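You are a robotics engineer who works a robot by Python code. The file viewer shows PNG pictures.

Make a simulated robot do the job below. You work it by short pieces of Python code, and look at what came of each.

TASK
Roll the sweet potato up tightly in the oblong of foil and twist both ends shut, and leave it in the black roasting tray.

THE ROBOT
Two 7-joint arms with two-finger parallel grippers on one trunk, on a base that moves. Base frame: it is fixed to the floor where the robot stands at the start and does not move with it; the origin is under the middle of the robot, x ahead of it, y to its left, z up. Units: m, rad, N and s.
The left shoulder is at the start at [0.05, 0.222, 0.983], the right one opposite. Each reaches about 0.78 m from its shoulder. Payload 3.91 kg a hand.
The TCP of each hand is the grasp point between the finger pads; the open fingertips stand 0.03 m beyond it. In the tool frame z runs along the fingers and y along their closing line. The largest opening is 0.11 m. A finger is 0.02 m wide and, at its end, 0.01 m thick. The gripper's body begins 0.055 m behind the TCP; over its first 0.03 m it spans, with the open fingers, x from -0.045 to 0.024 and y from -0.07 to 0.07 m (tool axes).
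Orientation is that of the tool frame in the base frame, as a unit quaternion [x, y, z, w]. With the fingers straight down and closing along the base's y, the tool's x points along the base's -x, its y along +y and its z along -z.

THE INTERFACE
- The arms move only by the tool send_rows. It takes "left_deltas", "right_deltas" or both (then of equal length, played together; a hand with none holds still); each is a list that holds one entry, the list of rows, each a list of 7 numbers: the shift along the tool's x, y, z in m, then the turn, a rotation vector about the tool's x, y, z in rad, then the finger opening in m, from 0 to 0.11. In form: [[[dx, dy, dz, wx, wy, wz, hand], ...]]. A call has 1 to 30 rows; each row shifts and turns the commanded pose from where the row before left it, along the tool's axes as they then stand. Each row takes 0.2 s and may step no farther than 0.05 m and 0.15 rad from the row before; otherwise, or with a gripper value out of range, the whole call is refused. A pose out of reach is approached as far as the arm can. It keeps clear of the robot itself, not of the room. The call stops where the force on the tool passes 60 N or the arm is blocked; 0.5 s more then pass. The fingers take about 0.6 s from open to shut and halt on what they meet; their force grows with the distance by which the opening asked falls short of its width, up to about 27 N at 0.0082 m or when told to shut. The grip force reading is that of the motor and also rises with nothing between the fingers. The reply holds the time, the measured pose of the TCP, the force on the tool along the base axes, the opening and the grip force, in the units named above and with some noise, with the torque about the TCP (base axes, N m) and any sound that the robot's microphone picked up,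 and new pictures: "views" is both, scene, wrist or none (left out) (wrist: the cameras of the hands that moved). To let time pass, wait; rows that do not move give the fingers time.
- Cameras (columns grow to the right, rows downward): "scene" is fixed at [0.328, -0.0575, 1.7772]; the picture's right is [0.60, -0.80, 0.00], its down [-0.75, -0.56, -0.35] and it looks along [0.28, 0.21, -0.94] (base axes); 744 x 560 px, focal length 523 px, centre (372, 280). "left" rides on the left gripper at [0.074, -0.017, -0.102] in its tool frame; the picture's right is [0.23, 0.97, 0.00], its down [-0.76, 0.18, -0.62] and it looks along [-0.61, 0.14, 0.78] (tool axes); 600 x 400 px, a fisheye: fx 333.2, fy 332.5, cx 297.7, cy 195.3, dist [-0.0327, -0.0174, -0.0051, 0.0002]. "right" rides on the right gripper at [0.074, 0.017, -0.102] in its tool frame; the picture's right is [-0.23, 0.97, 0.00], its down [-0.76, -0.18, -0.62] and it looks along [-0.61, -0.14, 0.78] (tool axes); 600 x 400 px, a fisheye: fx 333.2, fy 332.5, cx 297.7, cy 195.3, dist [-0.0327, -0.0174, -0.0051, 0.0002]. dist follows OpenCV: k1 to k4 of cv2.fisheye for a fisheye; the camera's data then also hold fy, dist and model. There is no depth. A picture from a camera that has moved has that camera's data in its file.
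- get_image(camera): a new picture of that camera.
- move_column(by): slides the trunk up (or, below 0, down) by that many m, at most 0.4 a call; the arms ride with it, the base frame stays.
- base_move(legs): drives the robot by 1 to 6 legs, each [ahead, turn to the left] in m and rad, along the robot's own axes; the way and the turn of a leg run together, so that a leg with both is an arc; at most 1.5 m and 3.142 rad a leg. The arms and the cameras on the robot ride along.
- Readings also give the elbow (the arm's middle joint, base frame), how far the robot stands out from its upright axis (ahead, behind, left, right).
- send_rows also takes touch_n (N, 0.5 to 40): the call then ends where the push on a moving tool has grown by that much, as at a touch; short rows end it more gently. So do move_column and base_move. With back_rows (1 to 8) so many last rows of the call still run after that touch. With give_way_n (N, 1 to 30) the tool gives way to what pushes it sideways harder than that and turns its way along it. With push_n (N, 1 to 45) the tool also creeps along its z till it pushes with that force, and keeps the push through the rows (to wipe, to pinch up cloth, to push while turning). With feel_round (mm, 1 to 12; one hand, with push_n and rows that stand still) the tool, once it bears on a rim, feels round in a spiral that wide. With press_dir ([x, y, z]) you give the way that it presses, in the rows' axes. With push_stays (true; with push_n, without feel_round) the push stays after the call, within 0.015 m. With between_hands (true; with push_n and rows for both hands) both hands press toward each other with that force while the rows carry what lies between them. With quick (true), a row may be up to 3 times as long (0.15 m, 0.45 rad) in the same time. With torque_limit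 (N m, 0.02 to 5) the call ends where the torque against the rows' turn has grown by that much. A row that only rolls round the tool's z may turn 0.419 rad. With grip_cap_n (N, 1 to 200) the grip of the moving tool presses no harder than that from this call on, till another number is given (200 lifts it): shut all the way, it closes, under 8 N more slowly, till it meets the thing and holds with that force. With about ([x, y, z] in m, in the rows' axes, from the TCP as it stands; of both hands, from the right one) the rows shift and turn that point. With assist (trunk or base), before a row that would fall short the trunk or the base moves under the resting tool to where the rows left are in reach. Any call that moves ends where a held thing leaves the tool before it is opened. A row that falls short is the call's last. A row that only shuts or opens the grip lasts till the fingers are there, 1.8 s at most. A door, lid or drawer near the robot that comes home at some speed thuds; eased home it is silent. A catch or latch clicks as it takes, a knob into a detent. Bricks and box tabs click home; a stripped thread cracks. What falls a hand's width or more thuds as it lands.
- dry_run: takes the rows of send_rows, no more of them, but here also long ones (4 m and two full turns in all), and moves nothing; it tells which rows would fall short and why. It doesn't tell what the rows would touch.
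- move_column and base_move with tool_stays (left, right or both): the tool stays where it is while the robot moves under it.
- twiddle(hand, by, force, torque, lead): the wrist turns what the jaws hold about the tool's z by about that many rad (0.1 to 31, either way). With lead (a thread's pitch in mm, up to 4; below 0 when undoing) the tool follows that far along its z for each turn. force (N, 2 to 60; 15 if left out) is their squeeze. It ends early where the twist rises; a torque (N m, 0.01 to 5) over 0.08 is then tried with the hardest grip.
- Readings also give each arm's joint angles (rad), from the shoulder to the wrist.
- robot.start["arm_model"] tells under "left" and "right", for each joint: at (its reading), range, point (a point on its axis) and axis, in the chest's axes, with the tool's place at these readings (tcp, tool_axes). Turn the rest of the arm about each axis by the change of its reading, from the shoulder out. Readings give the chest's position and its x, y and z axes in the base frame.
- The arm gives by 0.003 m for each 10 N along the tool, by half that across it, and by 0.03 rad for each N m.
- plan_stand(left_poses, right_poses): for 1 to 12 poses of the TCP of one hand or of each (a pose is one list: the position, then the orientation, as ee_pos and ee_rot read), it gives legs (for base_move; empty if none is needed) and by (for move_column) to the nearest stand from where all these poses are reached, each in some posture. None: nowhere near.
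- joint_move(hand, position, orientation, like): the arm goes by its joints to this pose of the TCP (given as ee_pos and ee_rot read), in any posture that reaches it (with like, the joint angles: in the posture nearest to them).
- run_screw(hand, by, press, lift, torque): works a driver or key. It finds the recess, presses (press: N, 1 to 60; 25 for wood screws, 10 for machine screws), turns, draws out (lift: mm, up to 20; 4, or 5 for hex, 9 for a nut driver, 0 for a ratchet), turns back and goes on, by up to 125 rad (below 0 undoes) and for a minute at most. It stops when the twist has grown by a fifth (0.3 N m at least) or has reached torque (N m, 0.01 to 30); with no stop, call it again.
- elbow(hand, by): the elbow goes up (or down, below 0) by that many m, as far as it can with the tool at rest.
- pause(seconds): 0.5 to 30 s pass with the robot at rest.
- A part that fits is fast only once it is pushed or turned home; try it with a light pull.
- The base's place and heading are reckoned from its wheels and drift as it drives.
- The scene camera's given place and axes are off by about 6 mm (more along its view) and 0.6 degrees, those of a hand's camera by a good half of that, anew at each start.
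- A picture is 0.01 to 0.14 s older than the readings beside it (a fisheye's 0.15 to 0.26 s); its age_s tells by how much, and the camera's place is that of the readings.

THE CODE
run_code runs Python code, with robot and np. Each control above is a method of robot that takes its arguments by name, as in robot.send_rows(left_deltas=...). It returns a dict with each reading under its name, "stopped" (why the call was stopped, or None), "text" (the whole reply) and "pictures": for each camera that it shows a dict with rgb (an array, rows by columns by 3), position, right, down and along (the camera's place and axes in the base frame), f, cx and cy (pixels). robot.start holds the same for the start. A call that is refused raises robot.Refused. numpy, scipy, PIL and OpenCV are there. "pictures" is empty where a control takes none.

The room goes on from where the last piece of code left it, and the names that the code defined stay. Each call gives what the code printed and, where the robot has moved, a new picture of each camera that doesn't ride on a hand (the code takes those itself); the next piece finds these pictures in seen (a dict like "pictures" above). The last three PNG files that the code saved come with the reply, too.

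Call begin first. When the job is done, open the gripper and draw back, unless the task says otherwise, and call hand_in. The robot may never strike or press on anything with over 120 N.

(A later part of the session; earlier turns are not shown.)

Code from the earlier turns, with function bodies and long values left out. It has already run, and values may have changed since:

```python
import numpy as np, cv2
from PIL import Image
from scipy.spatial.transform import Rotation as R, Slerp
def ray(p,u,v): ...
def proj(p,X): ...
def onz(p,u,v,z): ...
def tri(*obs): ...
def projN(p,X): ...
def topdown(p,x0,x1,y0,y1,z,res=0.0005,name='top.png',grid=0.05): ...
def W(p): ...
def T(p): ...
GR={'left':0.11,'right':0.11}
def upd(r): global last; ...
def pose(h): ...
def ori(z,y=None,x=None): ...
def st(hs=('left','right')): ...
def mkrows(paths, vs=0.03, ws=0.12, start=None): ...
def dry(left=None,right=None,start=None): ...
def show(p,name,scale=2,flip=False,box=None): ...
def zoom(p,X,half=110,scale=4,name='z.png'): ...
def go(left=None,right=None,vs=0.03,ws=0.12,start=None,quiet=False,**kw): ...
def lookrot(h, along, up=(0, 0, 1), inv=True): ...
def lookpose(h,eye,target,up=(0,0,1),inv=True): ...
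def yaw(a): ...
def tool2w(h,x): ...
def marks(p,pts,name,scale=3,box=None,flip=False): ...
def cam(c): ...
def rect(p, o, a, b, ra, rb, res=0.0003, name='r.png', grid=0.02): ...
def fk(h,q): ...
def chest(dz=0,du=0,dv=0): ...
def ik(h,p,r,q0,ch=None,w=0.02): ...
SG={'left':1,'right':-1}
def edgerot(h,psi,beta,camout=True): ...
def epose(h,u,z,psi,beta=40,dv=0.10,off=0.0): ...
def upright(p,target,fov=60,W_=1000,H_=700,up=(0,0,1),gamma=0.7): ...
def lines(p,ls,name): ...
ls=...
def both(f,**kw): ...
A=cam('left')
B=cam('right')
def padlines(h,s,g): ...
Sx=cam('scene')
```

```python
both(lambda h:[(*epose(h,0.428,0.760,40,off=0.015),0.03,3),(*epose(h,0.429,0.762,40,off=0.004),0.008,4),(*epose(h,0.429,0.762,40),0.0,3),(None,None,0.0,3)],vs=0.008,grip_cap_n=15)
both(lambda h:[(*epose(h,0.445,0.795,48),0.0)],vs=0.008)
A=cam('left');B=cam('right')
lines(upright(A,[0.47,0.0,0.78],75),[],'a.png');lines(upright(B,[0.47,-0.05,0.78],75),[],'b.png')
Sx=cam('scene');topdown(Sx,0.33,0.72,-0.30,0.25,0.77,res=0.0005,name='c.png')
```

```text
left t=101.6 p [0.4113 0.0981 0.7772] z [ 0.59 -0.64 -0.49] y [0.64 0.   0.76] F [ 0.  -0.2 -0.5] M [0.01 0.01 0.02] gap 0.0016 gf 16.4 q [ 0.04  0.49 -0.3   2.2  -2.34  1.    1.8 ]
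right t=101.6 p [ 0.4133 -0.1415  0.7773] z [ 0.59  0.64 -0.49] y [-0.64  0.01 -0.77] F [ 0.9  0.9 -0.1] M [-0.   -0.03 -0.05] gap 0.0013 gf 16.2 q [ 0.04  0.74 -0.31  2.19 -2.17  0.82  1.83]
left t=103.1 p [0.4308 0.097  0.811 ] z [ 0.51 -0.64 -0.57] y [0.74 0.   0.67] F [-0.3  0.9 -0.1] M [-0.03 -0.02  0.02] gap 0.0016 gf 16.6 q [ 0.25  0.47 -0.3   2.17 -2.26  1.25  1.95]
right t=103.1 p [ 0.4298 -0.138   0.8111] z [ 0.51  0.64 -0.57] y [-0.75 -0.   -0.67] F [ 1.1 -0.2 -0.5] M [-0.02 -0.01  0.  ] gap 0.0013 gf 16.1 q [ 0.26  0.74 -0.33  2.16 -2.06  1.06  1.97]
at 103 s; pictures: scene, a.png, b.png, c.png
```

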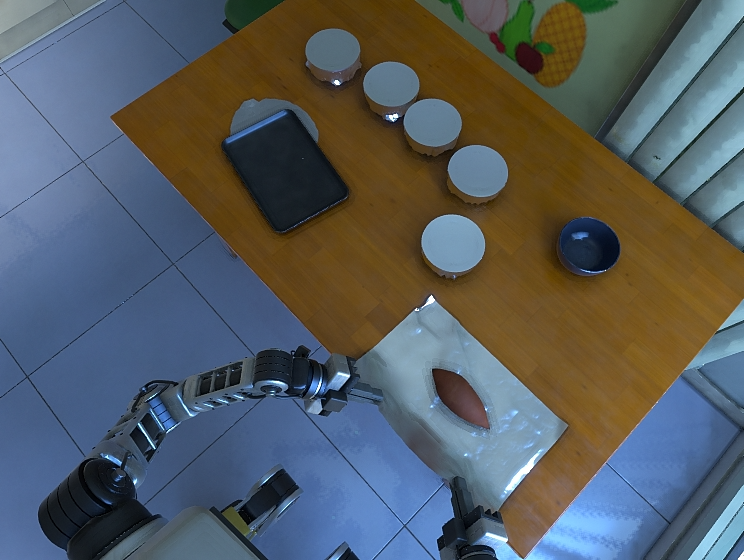

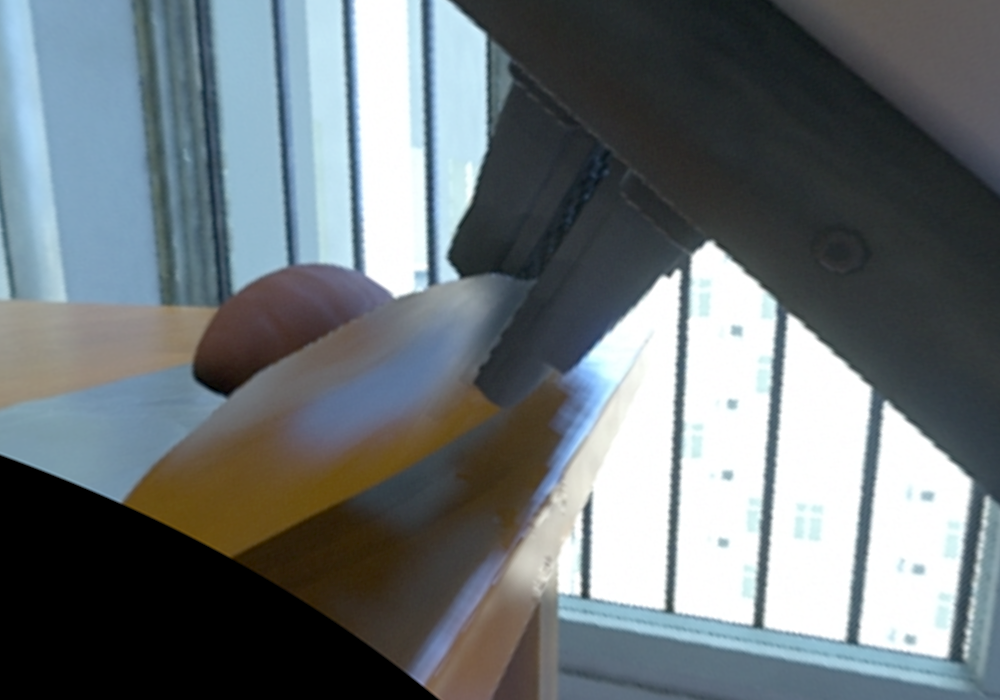

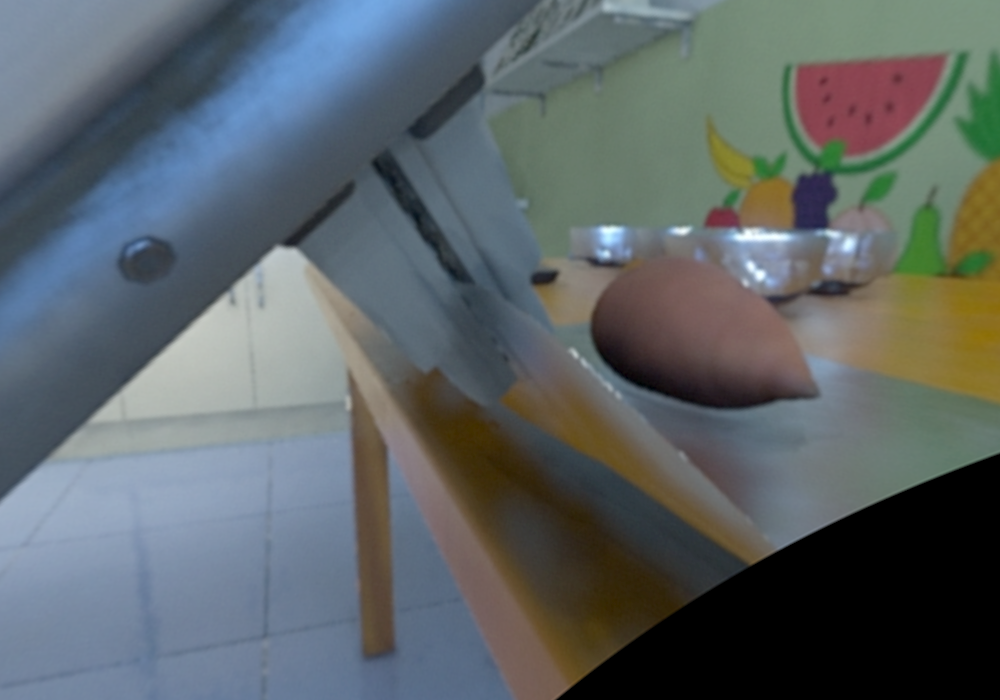

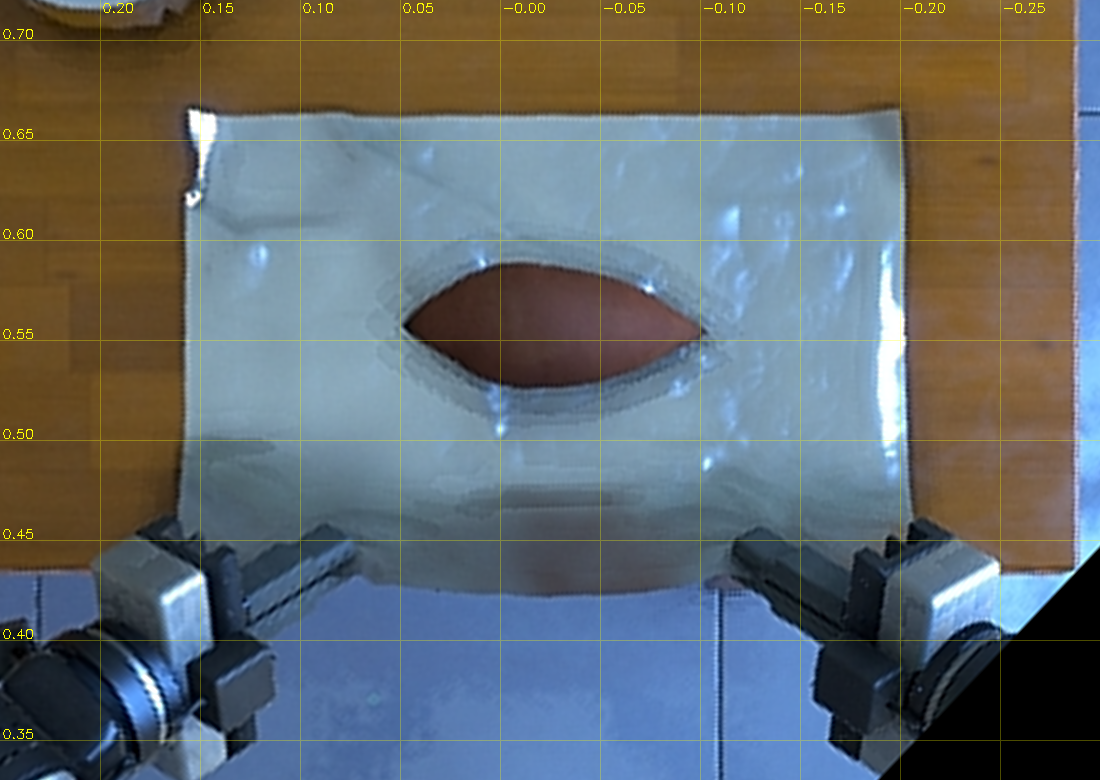

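```python
CMD={}
def go(left=None,right=None,vs=0.03,ws=0.12,k=0.4,quiet=False,**kw):
    paths={h:(w if isinstance(w,list) else [w]) for h,w in (('left',left),('right',right)) if w is not None}
    start={}
    for h in paths:
        p,r=pose(h)
        if h in CMD:
            pc,rc=CMD[h];dv=(rc.inv()*r).as_rotvec()
            if k==0 or (np.linalg.norm(p-pc)<0.008 and np.linalg.norm(dv)<0.05):
                start[h]=(pc+k*(p-pc),rc*R.from_rotvec(k*dv));continue
        start[h]=(p,r)
    fin={}
    for h in paths:
        p,r=start[h]
        for w in paths[h]:
            if w[0] is not None: p=np.array(w[0],float)
            if w[1] is not None: r=w[1]
        fin[h]=(p,r)
    rows=mkrows(paths,vs,ws,start);n=len(next(iter(rows.values())))
    for i in range(0,n,30):
        r=upd(robot.send_rows(**{h+'_deltas':[rows[h][i:i+30]] for h in rows},**kw))
        for h in rows: GR[h]=rows[h][i:i+30][-1][6]
        extra=[l for l in r['text'].split('\n') if not any(l.startswith(s) for s in ('t:','left_','right_','trunk travel','robot x','stands out','chest','left joints allow','right joints allow'))]
        if extra: print(extra)
        if r['stopped']: print('STOPPED');break
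    for h in paths:
        if r['stopped'] or 'push_n' in kw or 'give_way_n' in kw: CMD.pop(h,None)
        else: CMD[h]=fin[h]
    if not quiet: st(list(paths))
    return r
def inv(psi,s=0.122,C=(0.556,0.780),r=0.031):
    a=np.radians(psi);l=s-r*a
    return C[0]-r*np.sin(a)-l*np.cos(a),C[1]-r*np.cos(a)+l*np.sin(a)
both(lambda h:[(*epose(h,*inv(a),b),0.0) for a,b in ((35,52),(48,58),(60,66),(72,75))],vs=0.008,ws=0.06)
r=upd(robot.base_move(legs=[[0.11,0]],tool_stays='both'));print(r['stopped'],r['robot x, y, heading']);CMD.clear();st()
A=cam('left');B=cam('right')
lines(upright(A,[0.53,0.0,0.80],75),[],'a.png');lines(upright(B,[0.53,-0.05,0.80],75),[],'b.png')
Sx=cam('scene');topdown(Sx,0.40,0.72,-0.30,0.25,0.78,res=0.0005,name='c.png')
```

```text
left t=106.5 p [0.495  0.095  0.8716] z [ 0.2  -0.64 -0.74] y [0.97 0.   0.26] F [ 1.1 -0.9  0. ] M [-0.04 -0.01  0.  ] gap 0.0016 gf 16.2 q [ 0.78  0.35 -0.35  1.7  -1.98  1.7   2.19]
right t=106.5 p [ 0.494  -0.1428  0.8719] z [ 0.19  0.64 -0.74] y [-0.97 -0.   -0.26] F [ 0.9  0.3 -0.1] M [ 0.04 -0.    0.04] gap 0.0013 gf 16.7 q [ 0.82  0.58 -0.46  1.69 -1.76  1.56  2.16]
None [0.0956, -0.0174, -0.164]
left t=109.5 p [0.4921 0.0962 0.8713] z [ 0.2  -0.64 -0.74] y [ 0.97 -0.    0.26] F [-0.6 -1.8  0.3] M [-0.03 -0.02  0.05] gap 0.0016 gf 16.6 q [ 0.54  0.45 -0.28  2.18 -1.92  1.75  2.43]
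right t=109.5 p [ 0.4923 -0.1429  0.8717] z [ 0.2   0.65 -0.74] y [-0.97  0.   -0.26] F [-0.   1.4  0.6] M [ 0.06 -0.03 -0.01] gap 0.0013 gf 17.0 q [ 0.56  0.77 -0.34  2.17 -1.69  1.52  2.39]
at 110 s; pictures: scene, a.png, b.png, c.png
```

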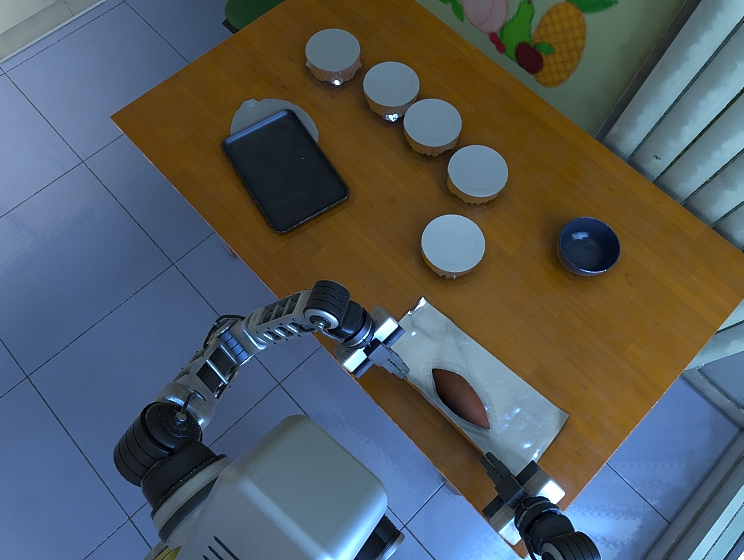

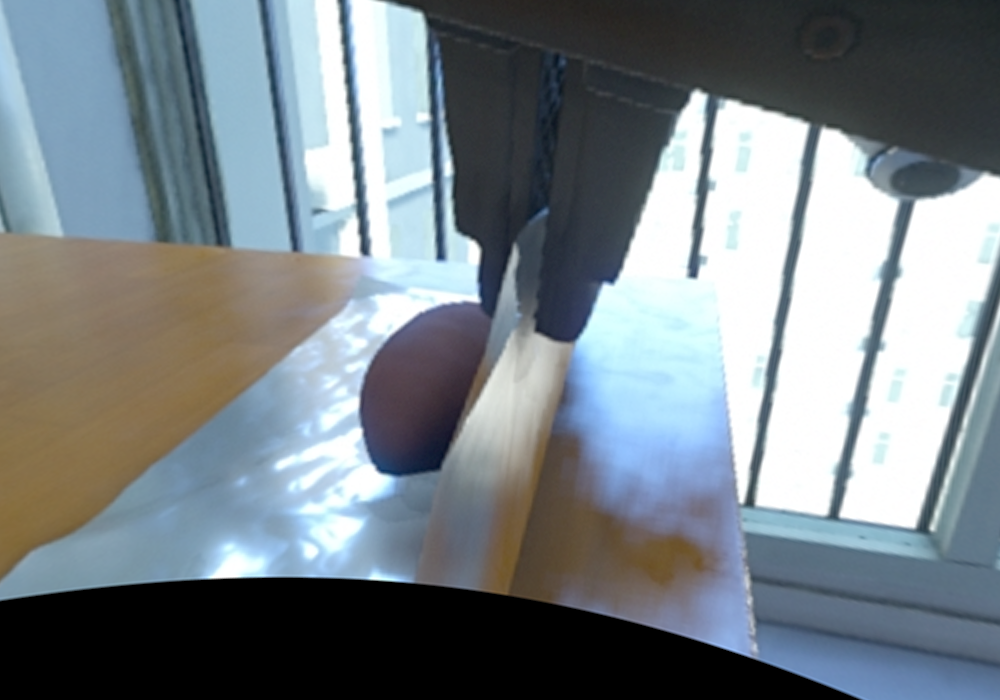

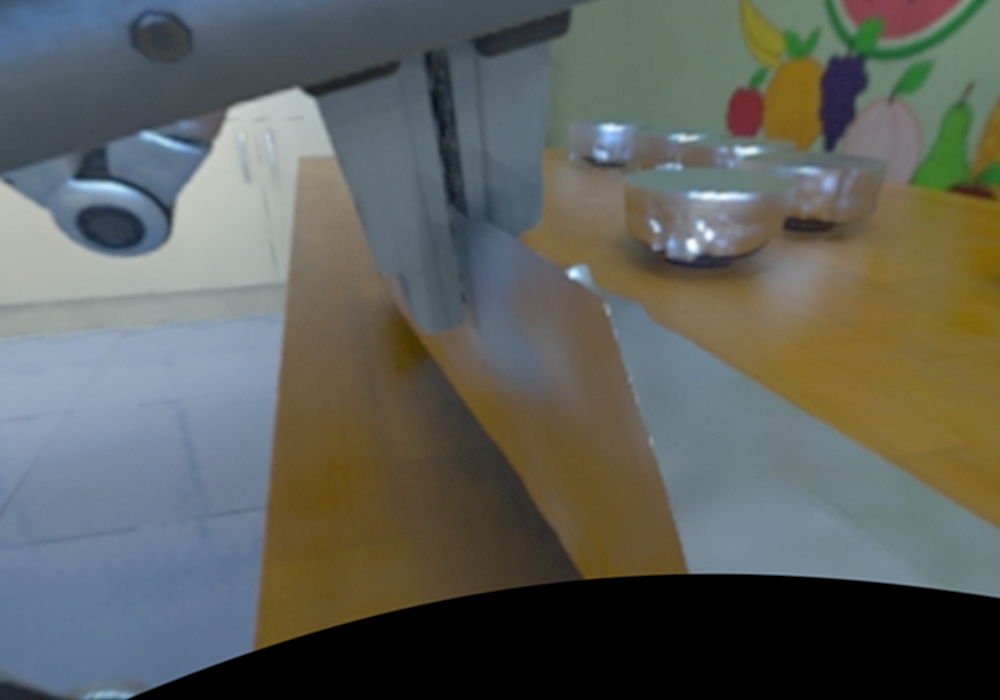

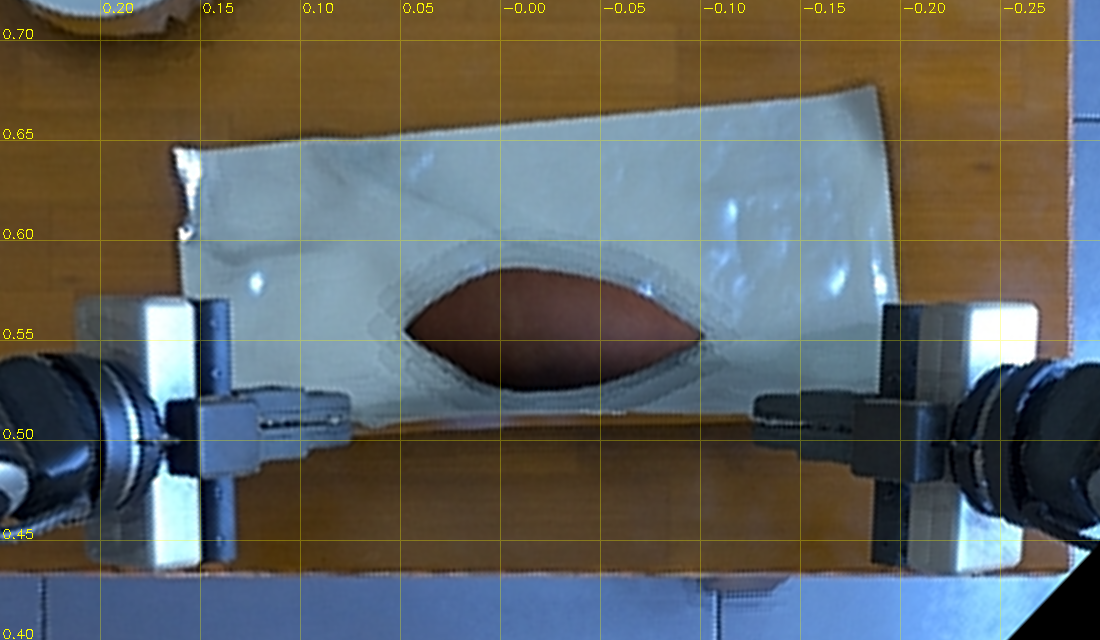

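```python
SS={'left':0.119,'right':0.126}
both(lambda h:[(*epose(h,*inv(a,SS[h]),b,dv=0.0985),0.0) for a,b in ((80,80),(95,92),(110,103),(125,113))],vs=0.006,ws=0.05)
A=cam('left');B=cam('right')
lines(upright(A,[0.56,0.04,0.79],80),[],'a.png');lines(upright(B,[0.56,-0.08,0.79],80),[],'b.png')
Sx=cam('scene');topdown(Sx,0.40,0.72,-0.30,0.25,0.78,res=0.0005,name='c.png')
```

```text
left t=113.3 p [0.5698 0.0954 0.8601] z [-0.3  -0.64 -0.7 ] y [ 0.92 -0.   -0.39] F [-0.4 -0.2  0.3] M [-0.03 -0.04  0.02] gap 0.0016 gf 16.3 q [ 1.02  0.48 -0.71  1.37 -1.4   1.77  2.52]
right t=113.3 p [ 0.5733 -0.1404  0.8666] z [-0.3   0.64 -0.71] y [-0.92 -0.    0.39] F [-0.5  0.  -0.1] M [-0.01 -0.03 -0.01] gap 0.0013 gf 16.1 q [ 1.08  0.58 -0.78  1.34 -1.31  1.78  2.44]
at 113 s; pictures: scene, a.png, b.png, c.png
```

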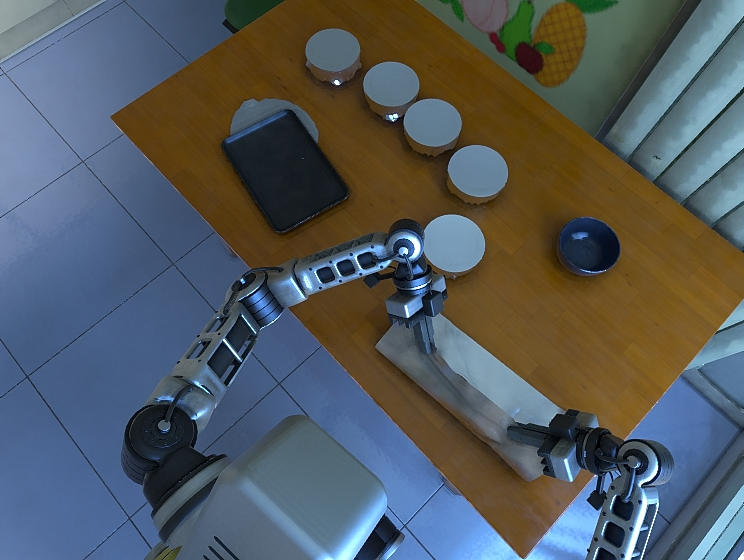

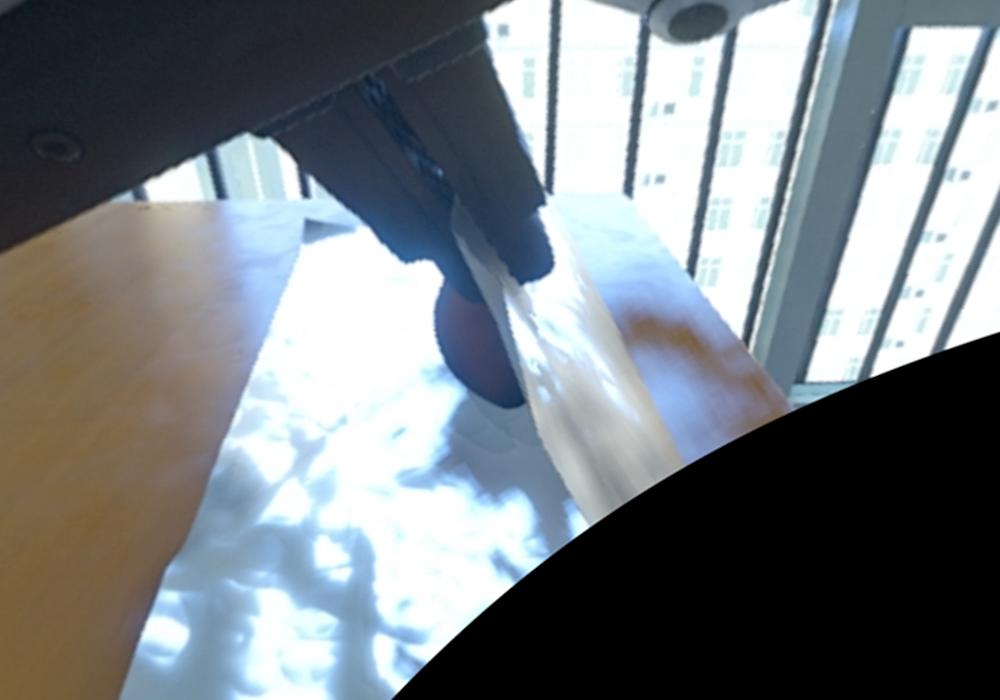

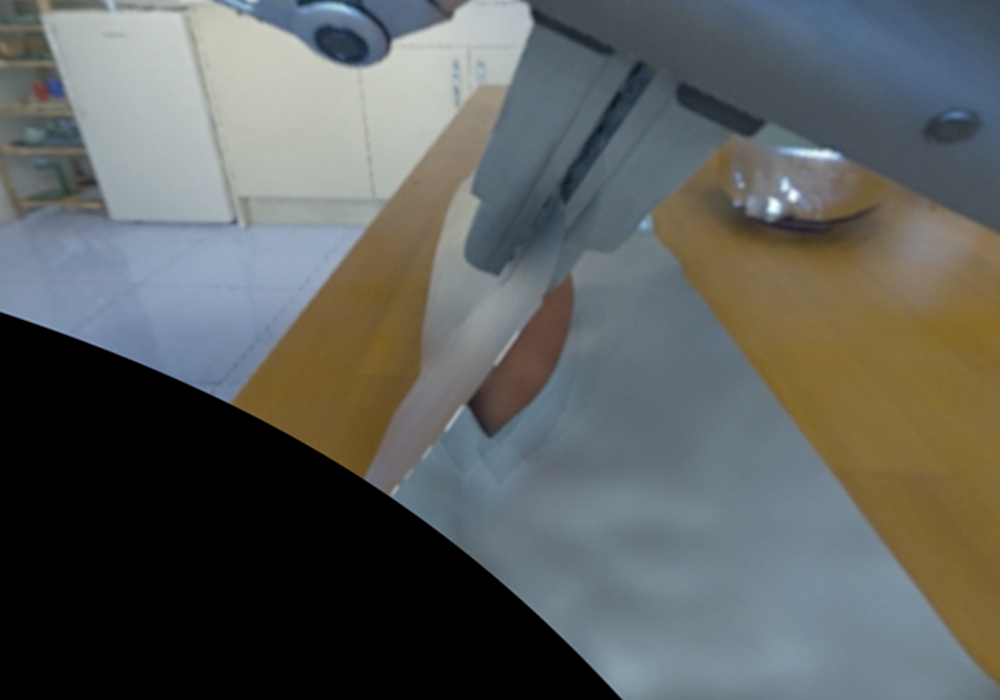

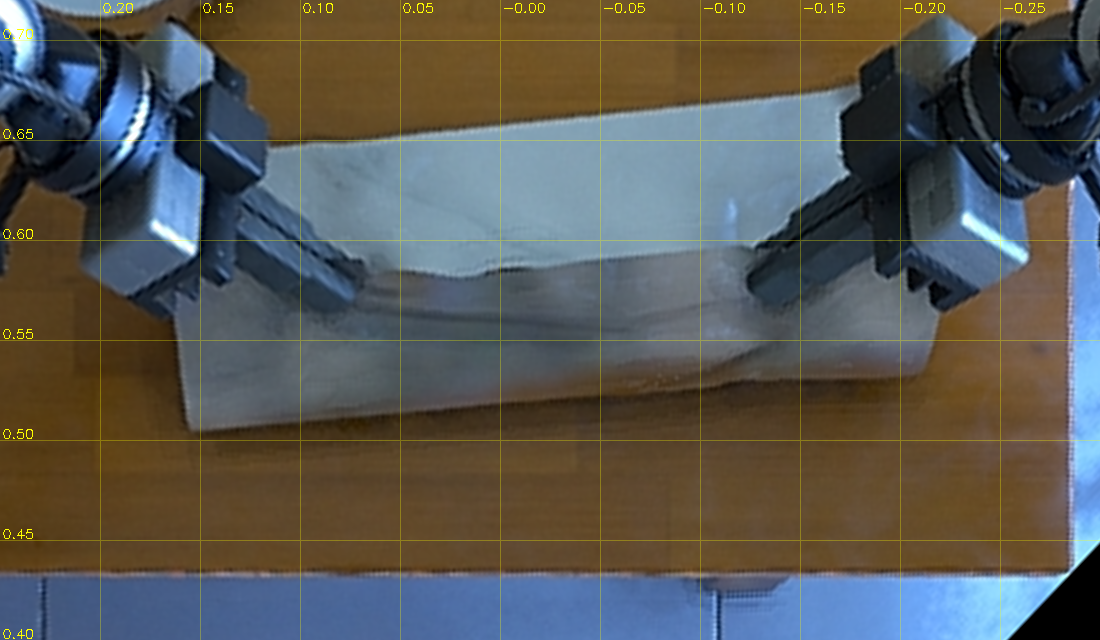

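```python
SS={'left':0.129,'right':0.117}
both(lambda h:[(*epose(h,*inv(a,SS[h]),b,dv=0.0985),0.0) for a,b in ((130,116),(145,124))],vs=0.004,ws=0.04)
A=cam('left');B=cam('right')
lines(upright(A,[0.56,0.02,0.79],80),[],'a.png');lines(upright(B,[0.56,-0.06,0.79],80),[],'b.png')
Sx=cam('scene');topdown(Sx,0.40,0.72,-0.30,0.25,0.78,res=0.0005,name='c.png')
```

```text
left t=115.6 p [0.5921 0.096  0.8539] z [-0.43 -0.64 -0.64] y [ 0.83 -0.   -0.56] F [-0.   0.2  0.2] M [ 0.02 -0.05  0.01] gap 0.0016 gf 16.0 q [ 1.15  0.4  -0.86  1.06 -1.27  1.83  2.47]
right t=115.6 p [ 0.5825 -0.1386  0.8464] z [-0.43  0.64 -0.63] y [-0.83 -0.    0.56] F [-0.5  0.3 -0.5] M [ 0.   -0.07 -0.03] gap 0.0013 gf 16.2 q [ 1.15  0.52 -0.93  1.1  -1.19  1.83  2.41]
at 116 s; pictures: scene, a.png, b.png, c.png
```

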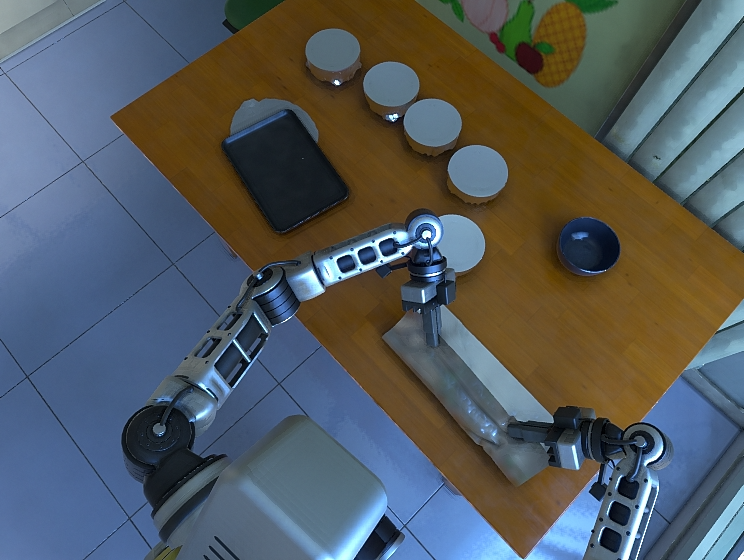

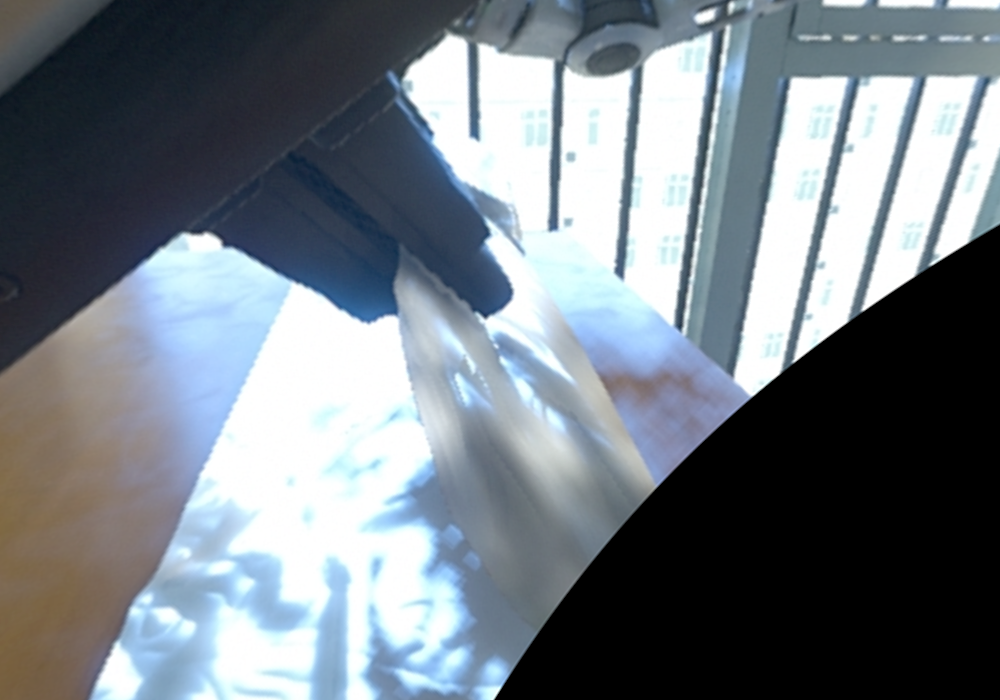

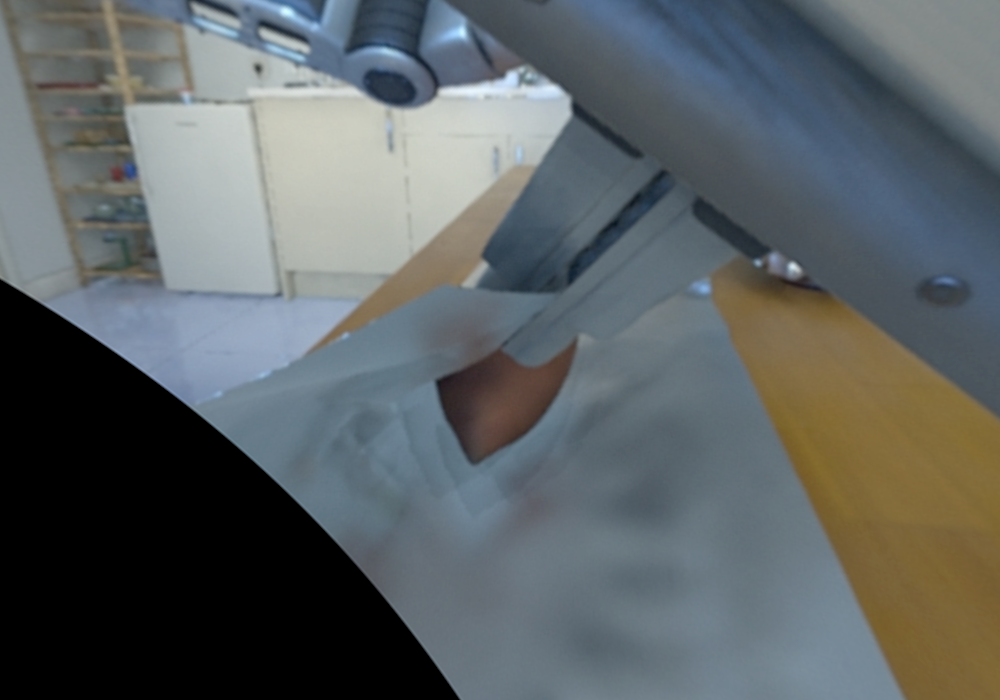

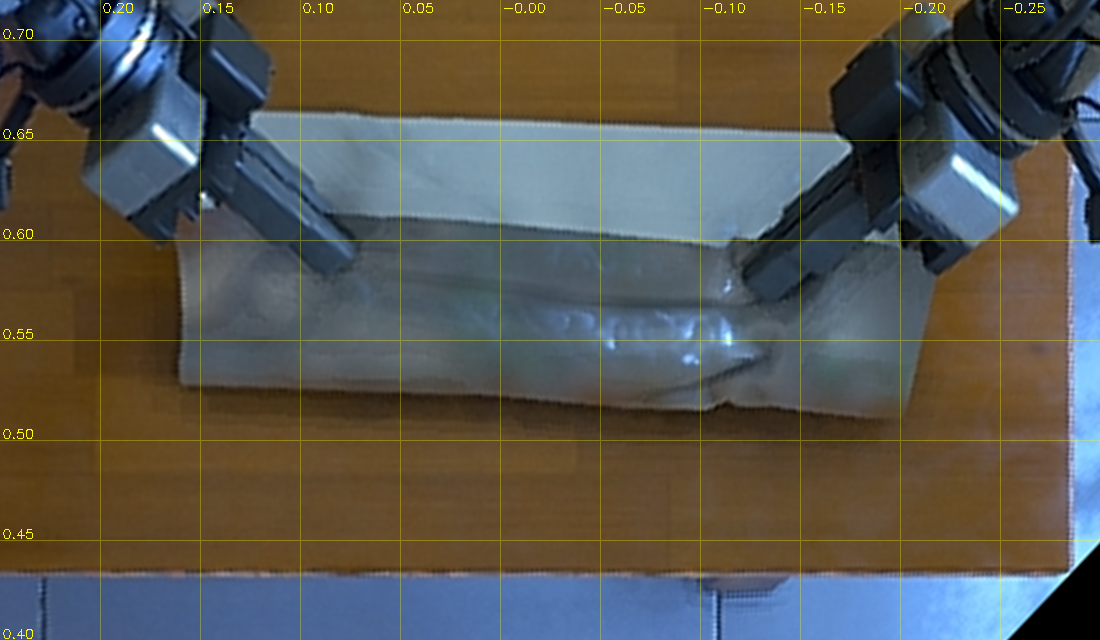

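```python
SS={'left':0.128,'right':0.123}
seq=((155,128),(170,132),(185,134))
f=lambda h:[(*epose(h,*inv(a,SS[h],r=0.0315),b,dv=0.0985),0.0) for a,b in seq]
dry(left=f('left'),right=f('right'))
both(f,vs=0.004,ws=0.04)
A=cam('left');B=cam('right')
lines(upright(A,[0.57,0.02,0.79],80),[],'a.png');lines(upright(B,[0.57,-0.06,0.79],80),[],'b.png')
Sx=cam('scene');topdown(Sx,0.40,0.72,-0.30,0.25,0.78,res=0.0005,name='c.png')
```

```text
every row is in reach
left t=118.0 p [0.6011 0.0966 0.8249] z [-0.53 -0.64 -0.55] y [ 0.72 -0.   -0.69] F [-0.1  0.4 -0.2] M [ 0.02 -0.04 -0.03] gap 0.0016 gf 16.2 q [ 1.2   0.31 -0.98  0.76 -1.18  1.89  2.39]
right t=118.0 p [ 0.596  -0.1398  0.8266] z [-0.53  0.64 -0.55] y [-0.72  0.    0.7 ] F [-0.4  0.6 -0.8] M [-0.02 -0.02 -0.03] gap 0.0013 gf 16.7 q [ 1.2   0.39 -1.    0.77 -1.15  1.94  2.34]
at 118 s; pictures: scene, a.png, b.png, c.png
```

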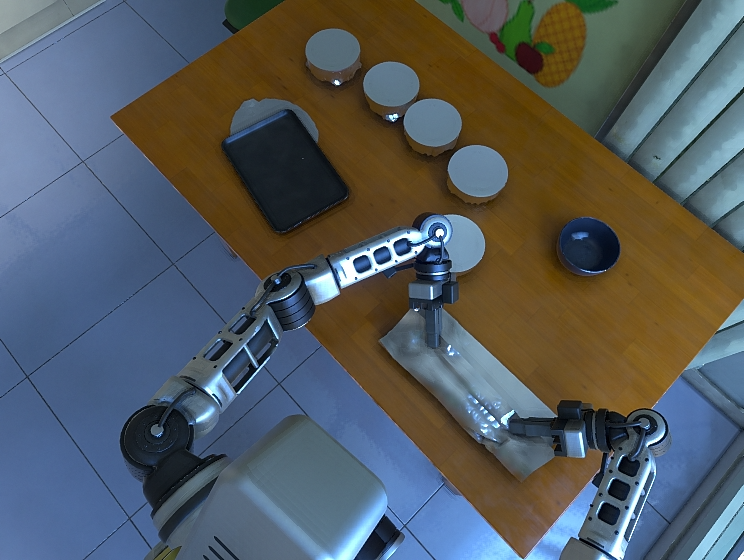

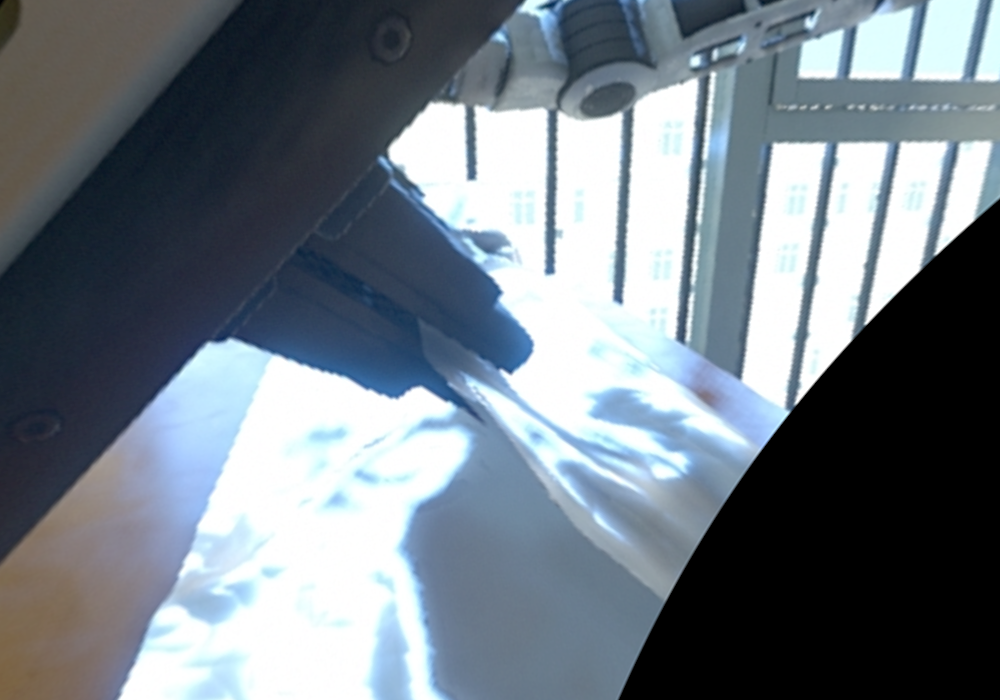

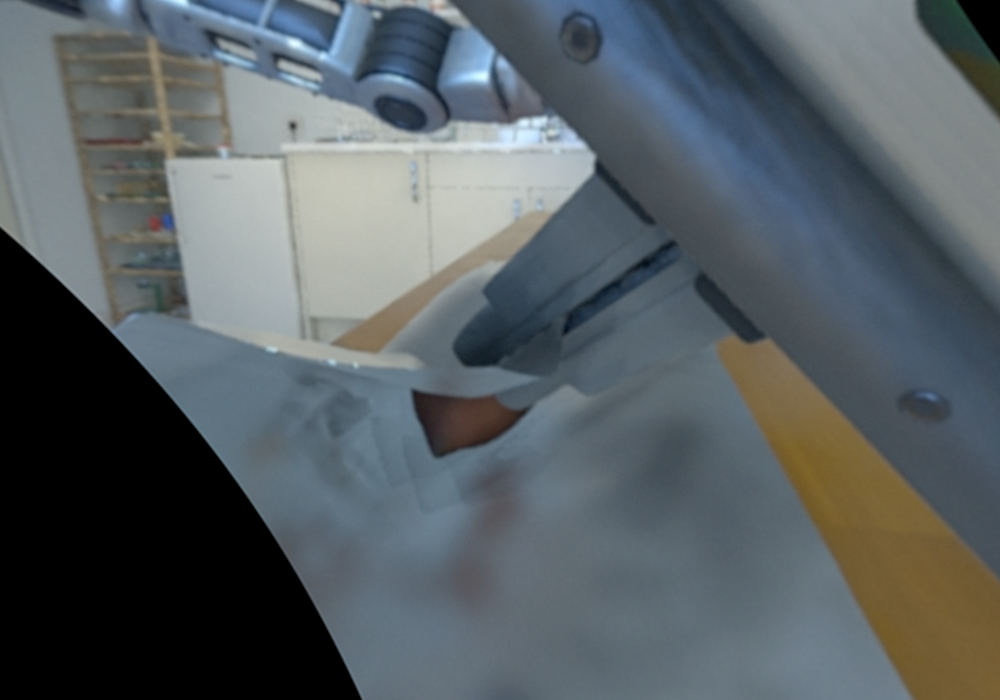

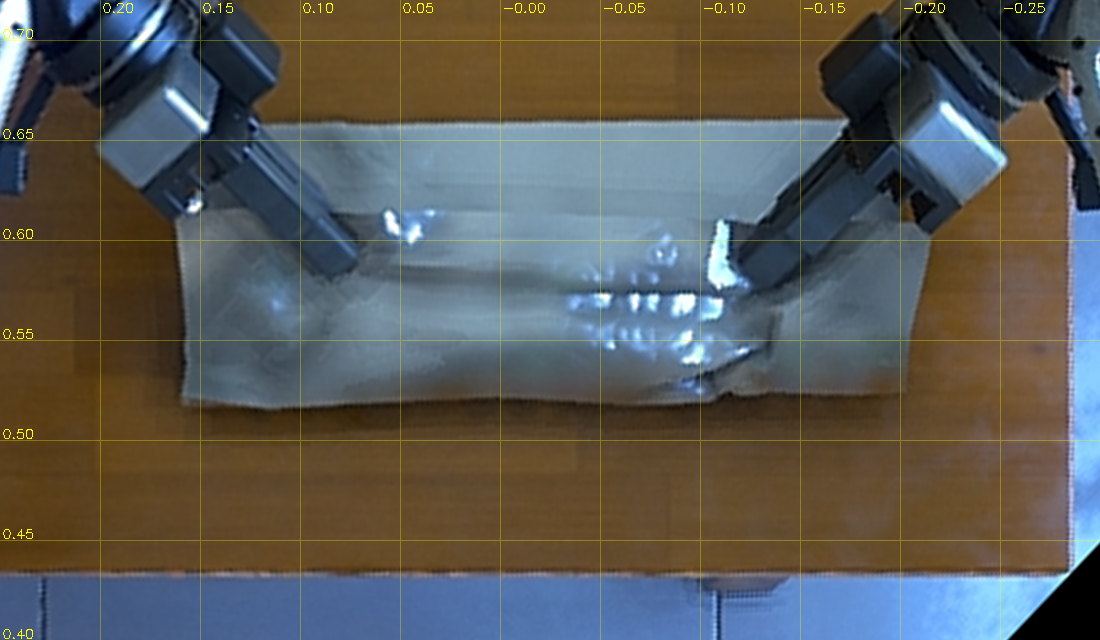

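```python
p,r=CMD['right'];n=np.array([0.72,0,-0.69]);zt=r.as_matrix()[:,2]
r2=edgerot('right',115,40)
path=[(p+0.008*n,r,0.02,3),(p+0.008*n+np.array([0.012,-0.012,0.008]),r,0.02),(p+np.array([0.03,-0.02,0.02]),r2,0.02),(p+np.array([0.035,-0.04,0.07]),r2,0.02)]
dry(right=path)
go(right=path,vs=0.006,ws=0.05)
A=cam('left');B=cam('right')
lines(upright(A,[0.57,0.02,0.79],80),[],'a.png');lines(upright(B,[0.57,-0.08,0.79],80),[],'b.png')
Sx=cam('scene');topdown(Sx,0.40,0.72,-0.30,0.25,0.78,res=0.0005,name='c.png')
```

```text
every row is in reach
right t=123.2 p [ 0.6319 -0.1804  0.8964] z [-0.33  0.64 -0.7 ] y [-0.9   0.    0.43] F [-0.4  0.6 -1.2] M [-0.03 -0.01  0.  ] gap 0.0199 gf 0.0 q [ 1.35  0.5  -0.98  0.86 -1.22  1.89  2.2 ]
at 123 s; pictures: scene, a.png, b.png, c.png
```

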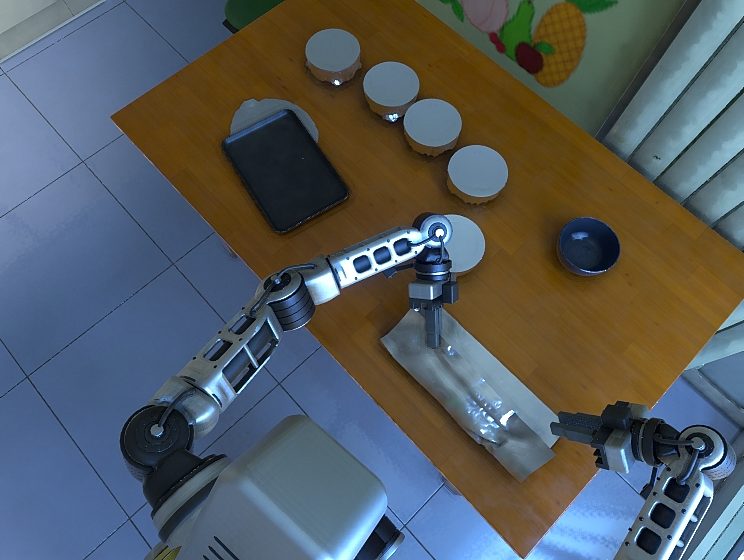

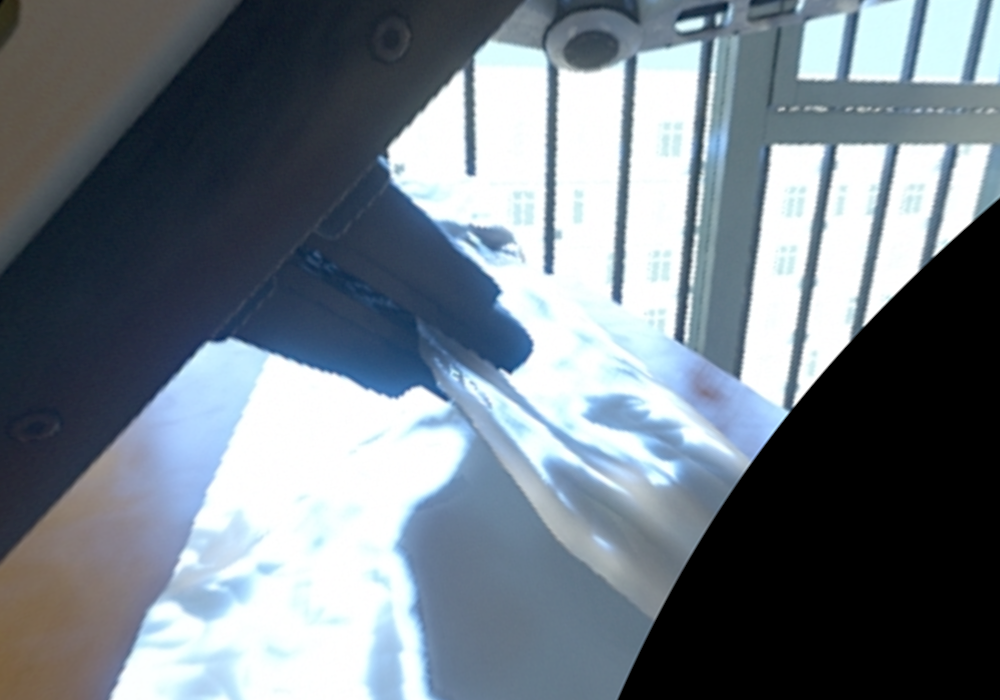

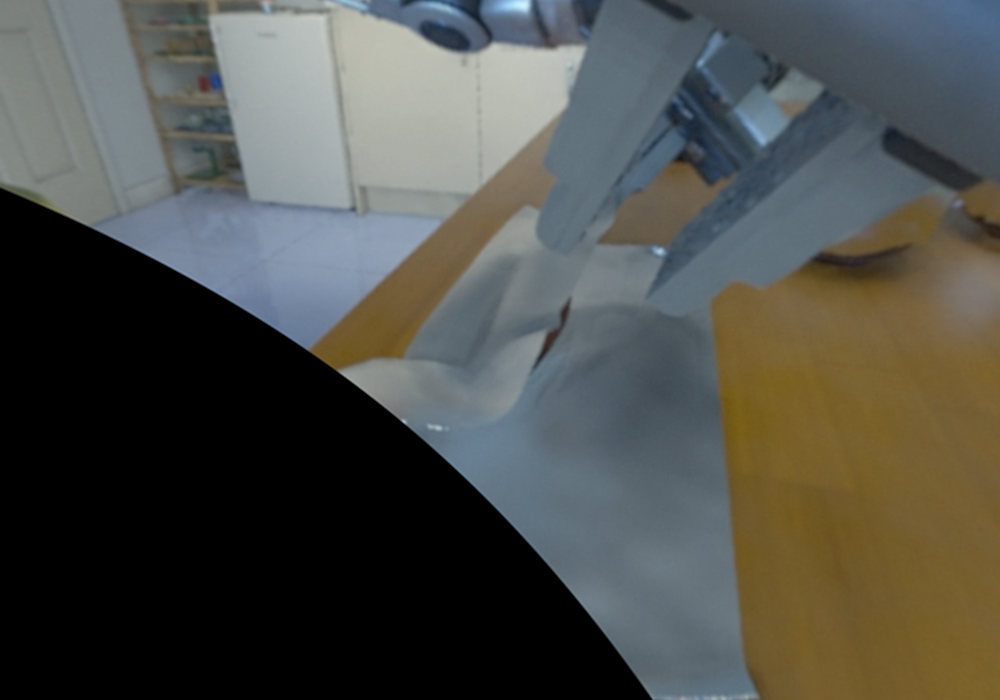

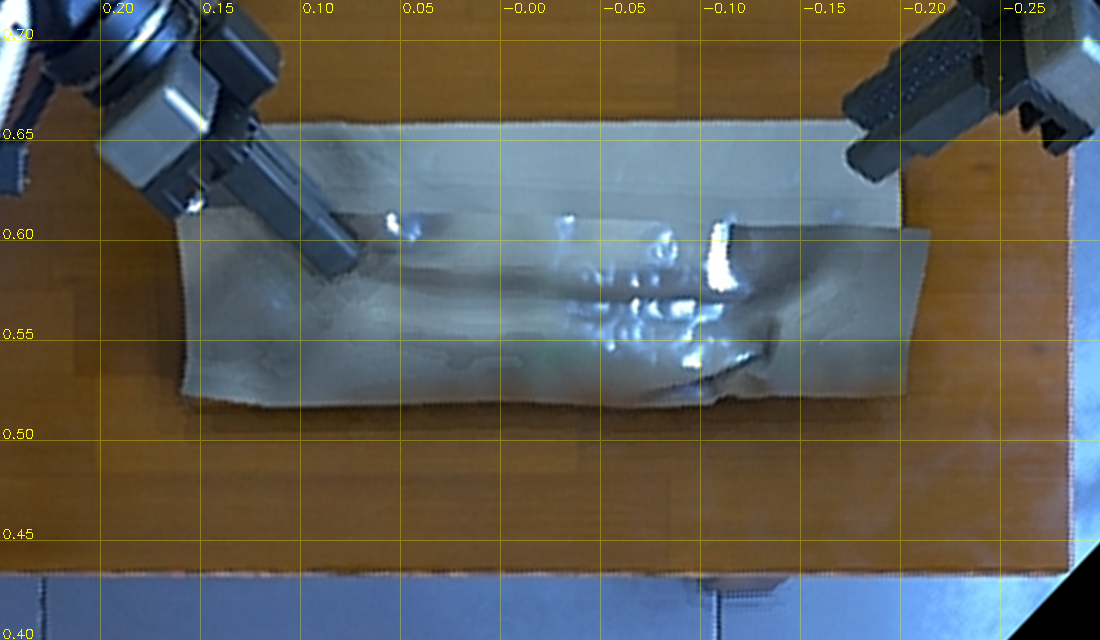

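```python
def endrot(h,pitch=55):
    a=np.radians(pitch);s=SG[h]
    return ori([0,-s*np.cos(a),-np.sin(a)],x=[0,s*np.sin(a),-np.cos(a)])
go(right=[([0.58,-0.27,0.88],endrot('right'),0.11),([0.57,-0.28,0.80],endrot('right'),0.11)],vs=0.02)
B=cam('right')
lines(upright(B,[0.57,-0.12,0.79],50),[],'a.png')
rect(B,[0,-0.205,0],[1,0,0],[0,0,1],(0.48,0.70),(0.73,0.88),res=0.0002,name='b.png')
```

```text
right t=126.0 p [ 0.5708 -0.2803  0.7987] z [ 0.    0.57 -0.82] y [-1.  0.  0.] F [ 0.2 -0.9  0.6] M [-0.02 -0.    0.  ] gap 0.1097 gf 0.0 q [ 0.96  1.02 -0.9   1.49 -1.32  1.45  1.91]
at 126 s; pictures: scene, a.png, b.png
```

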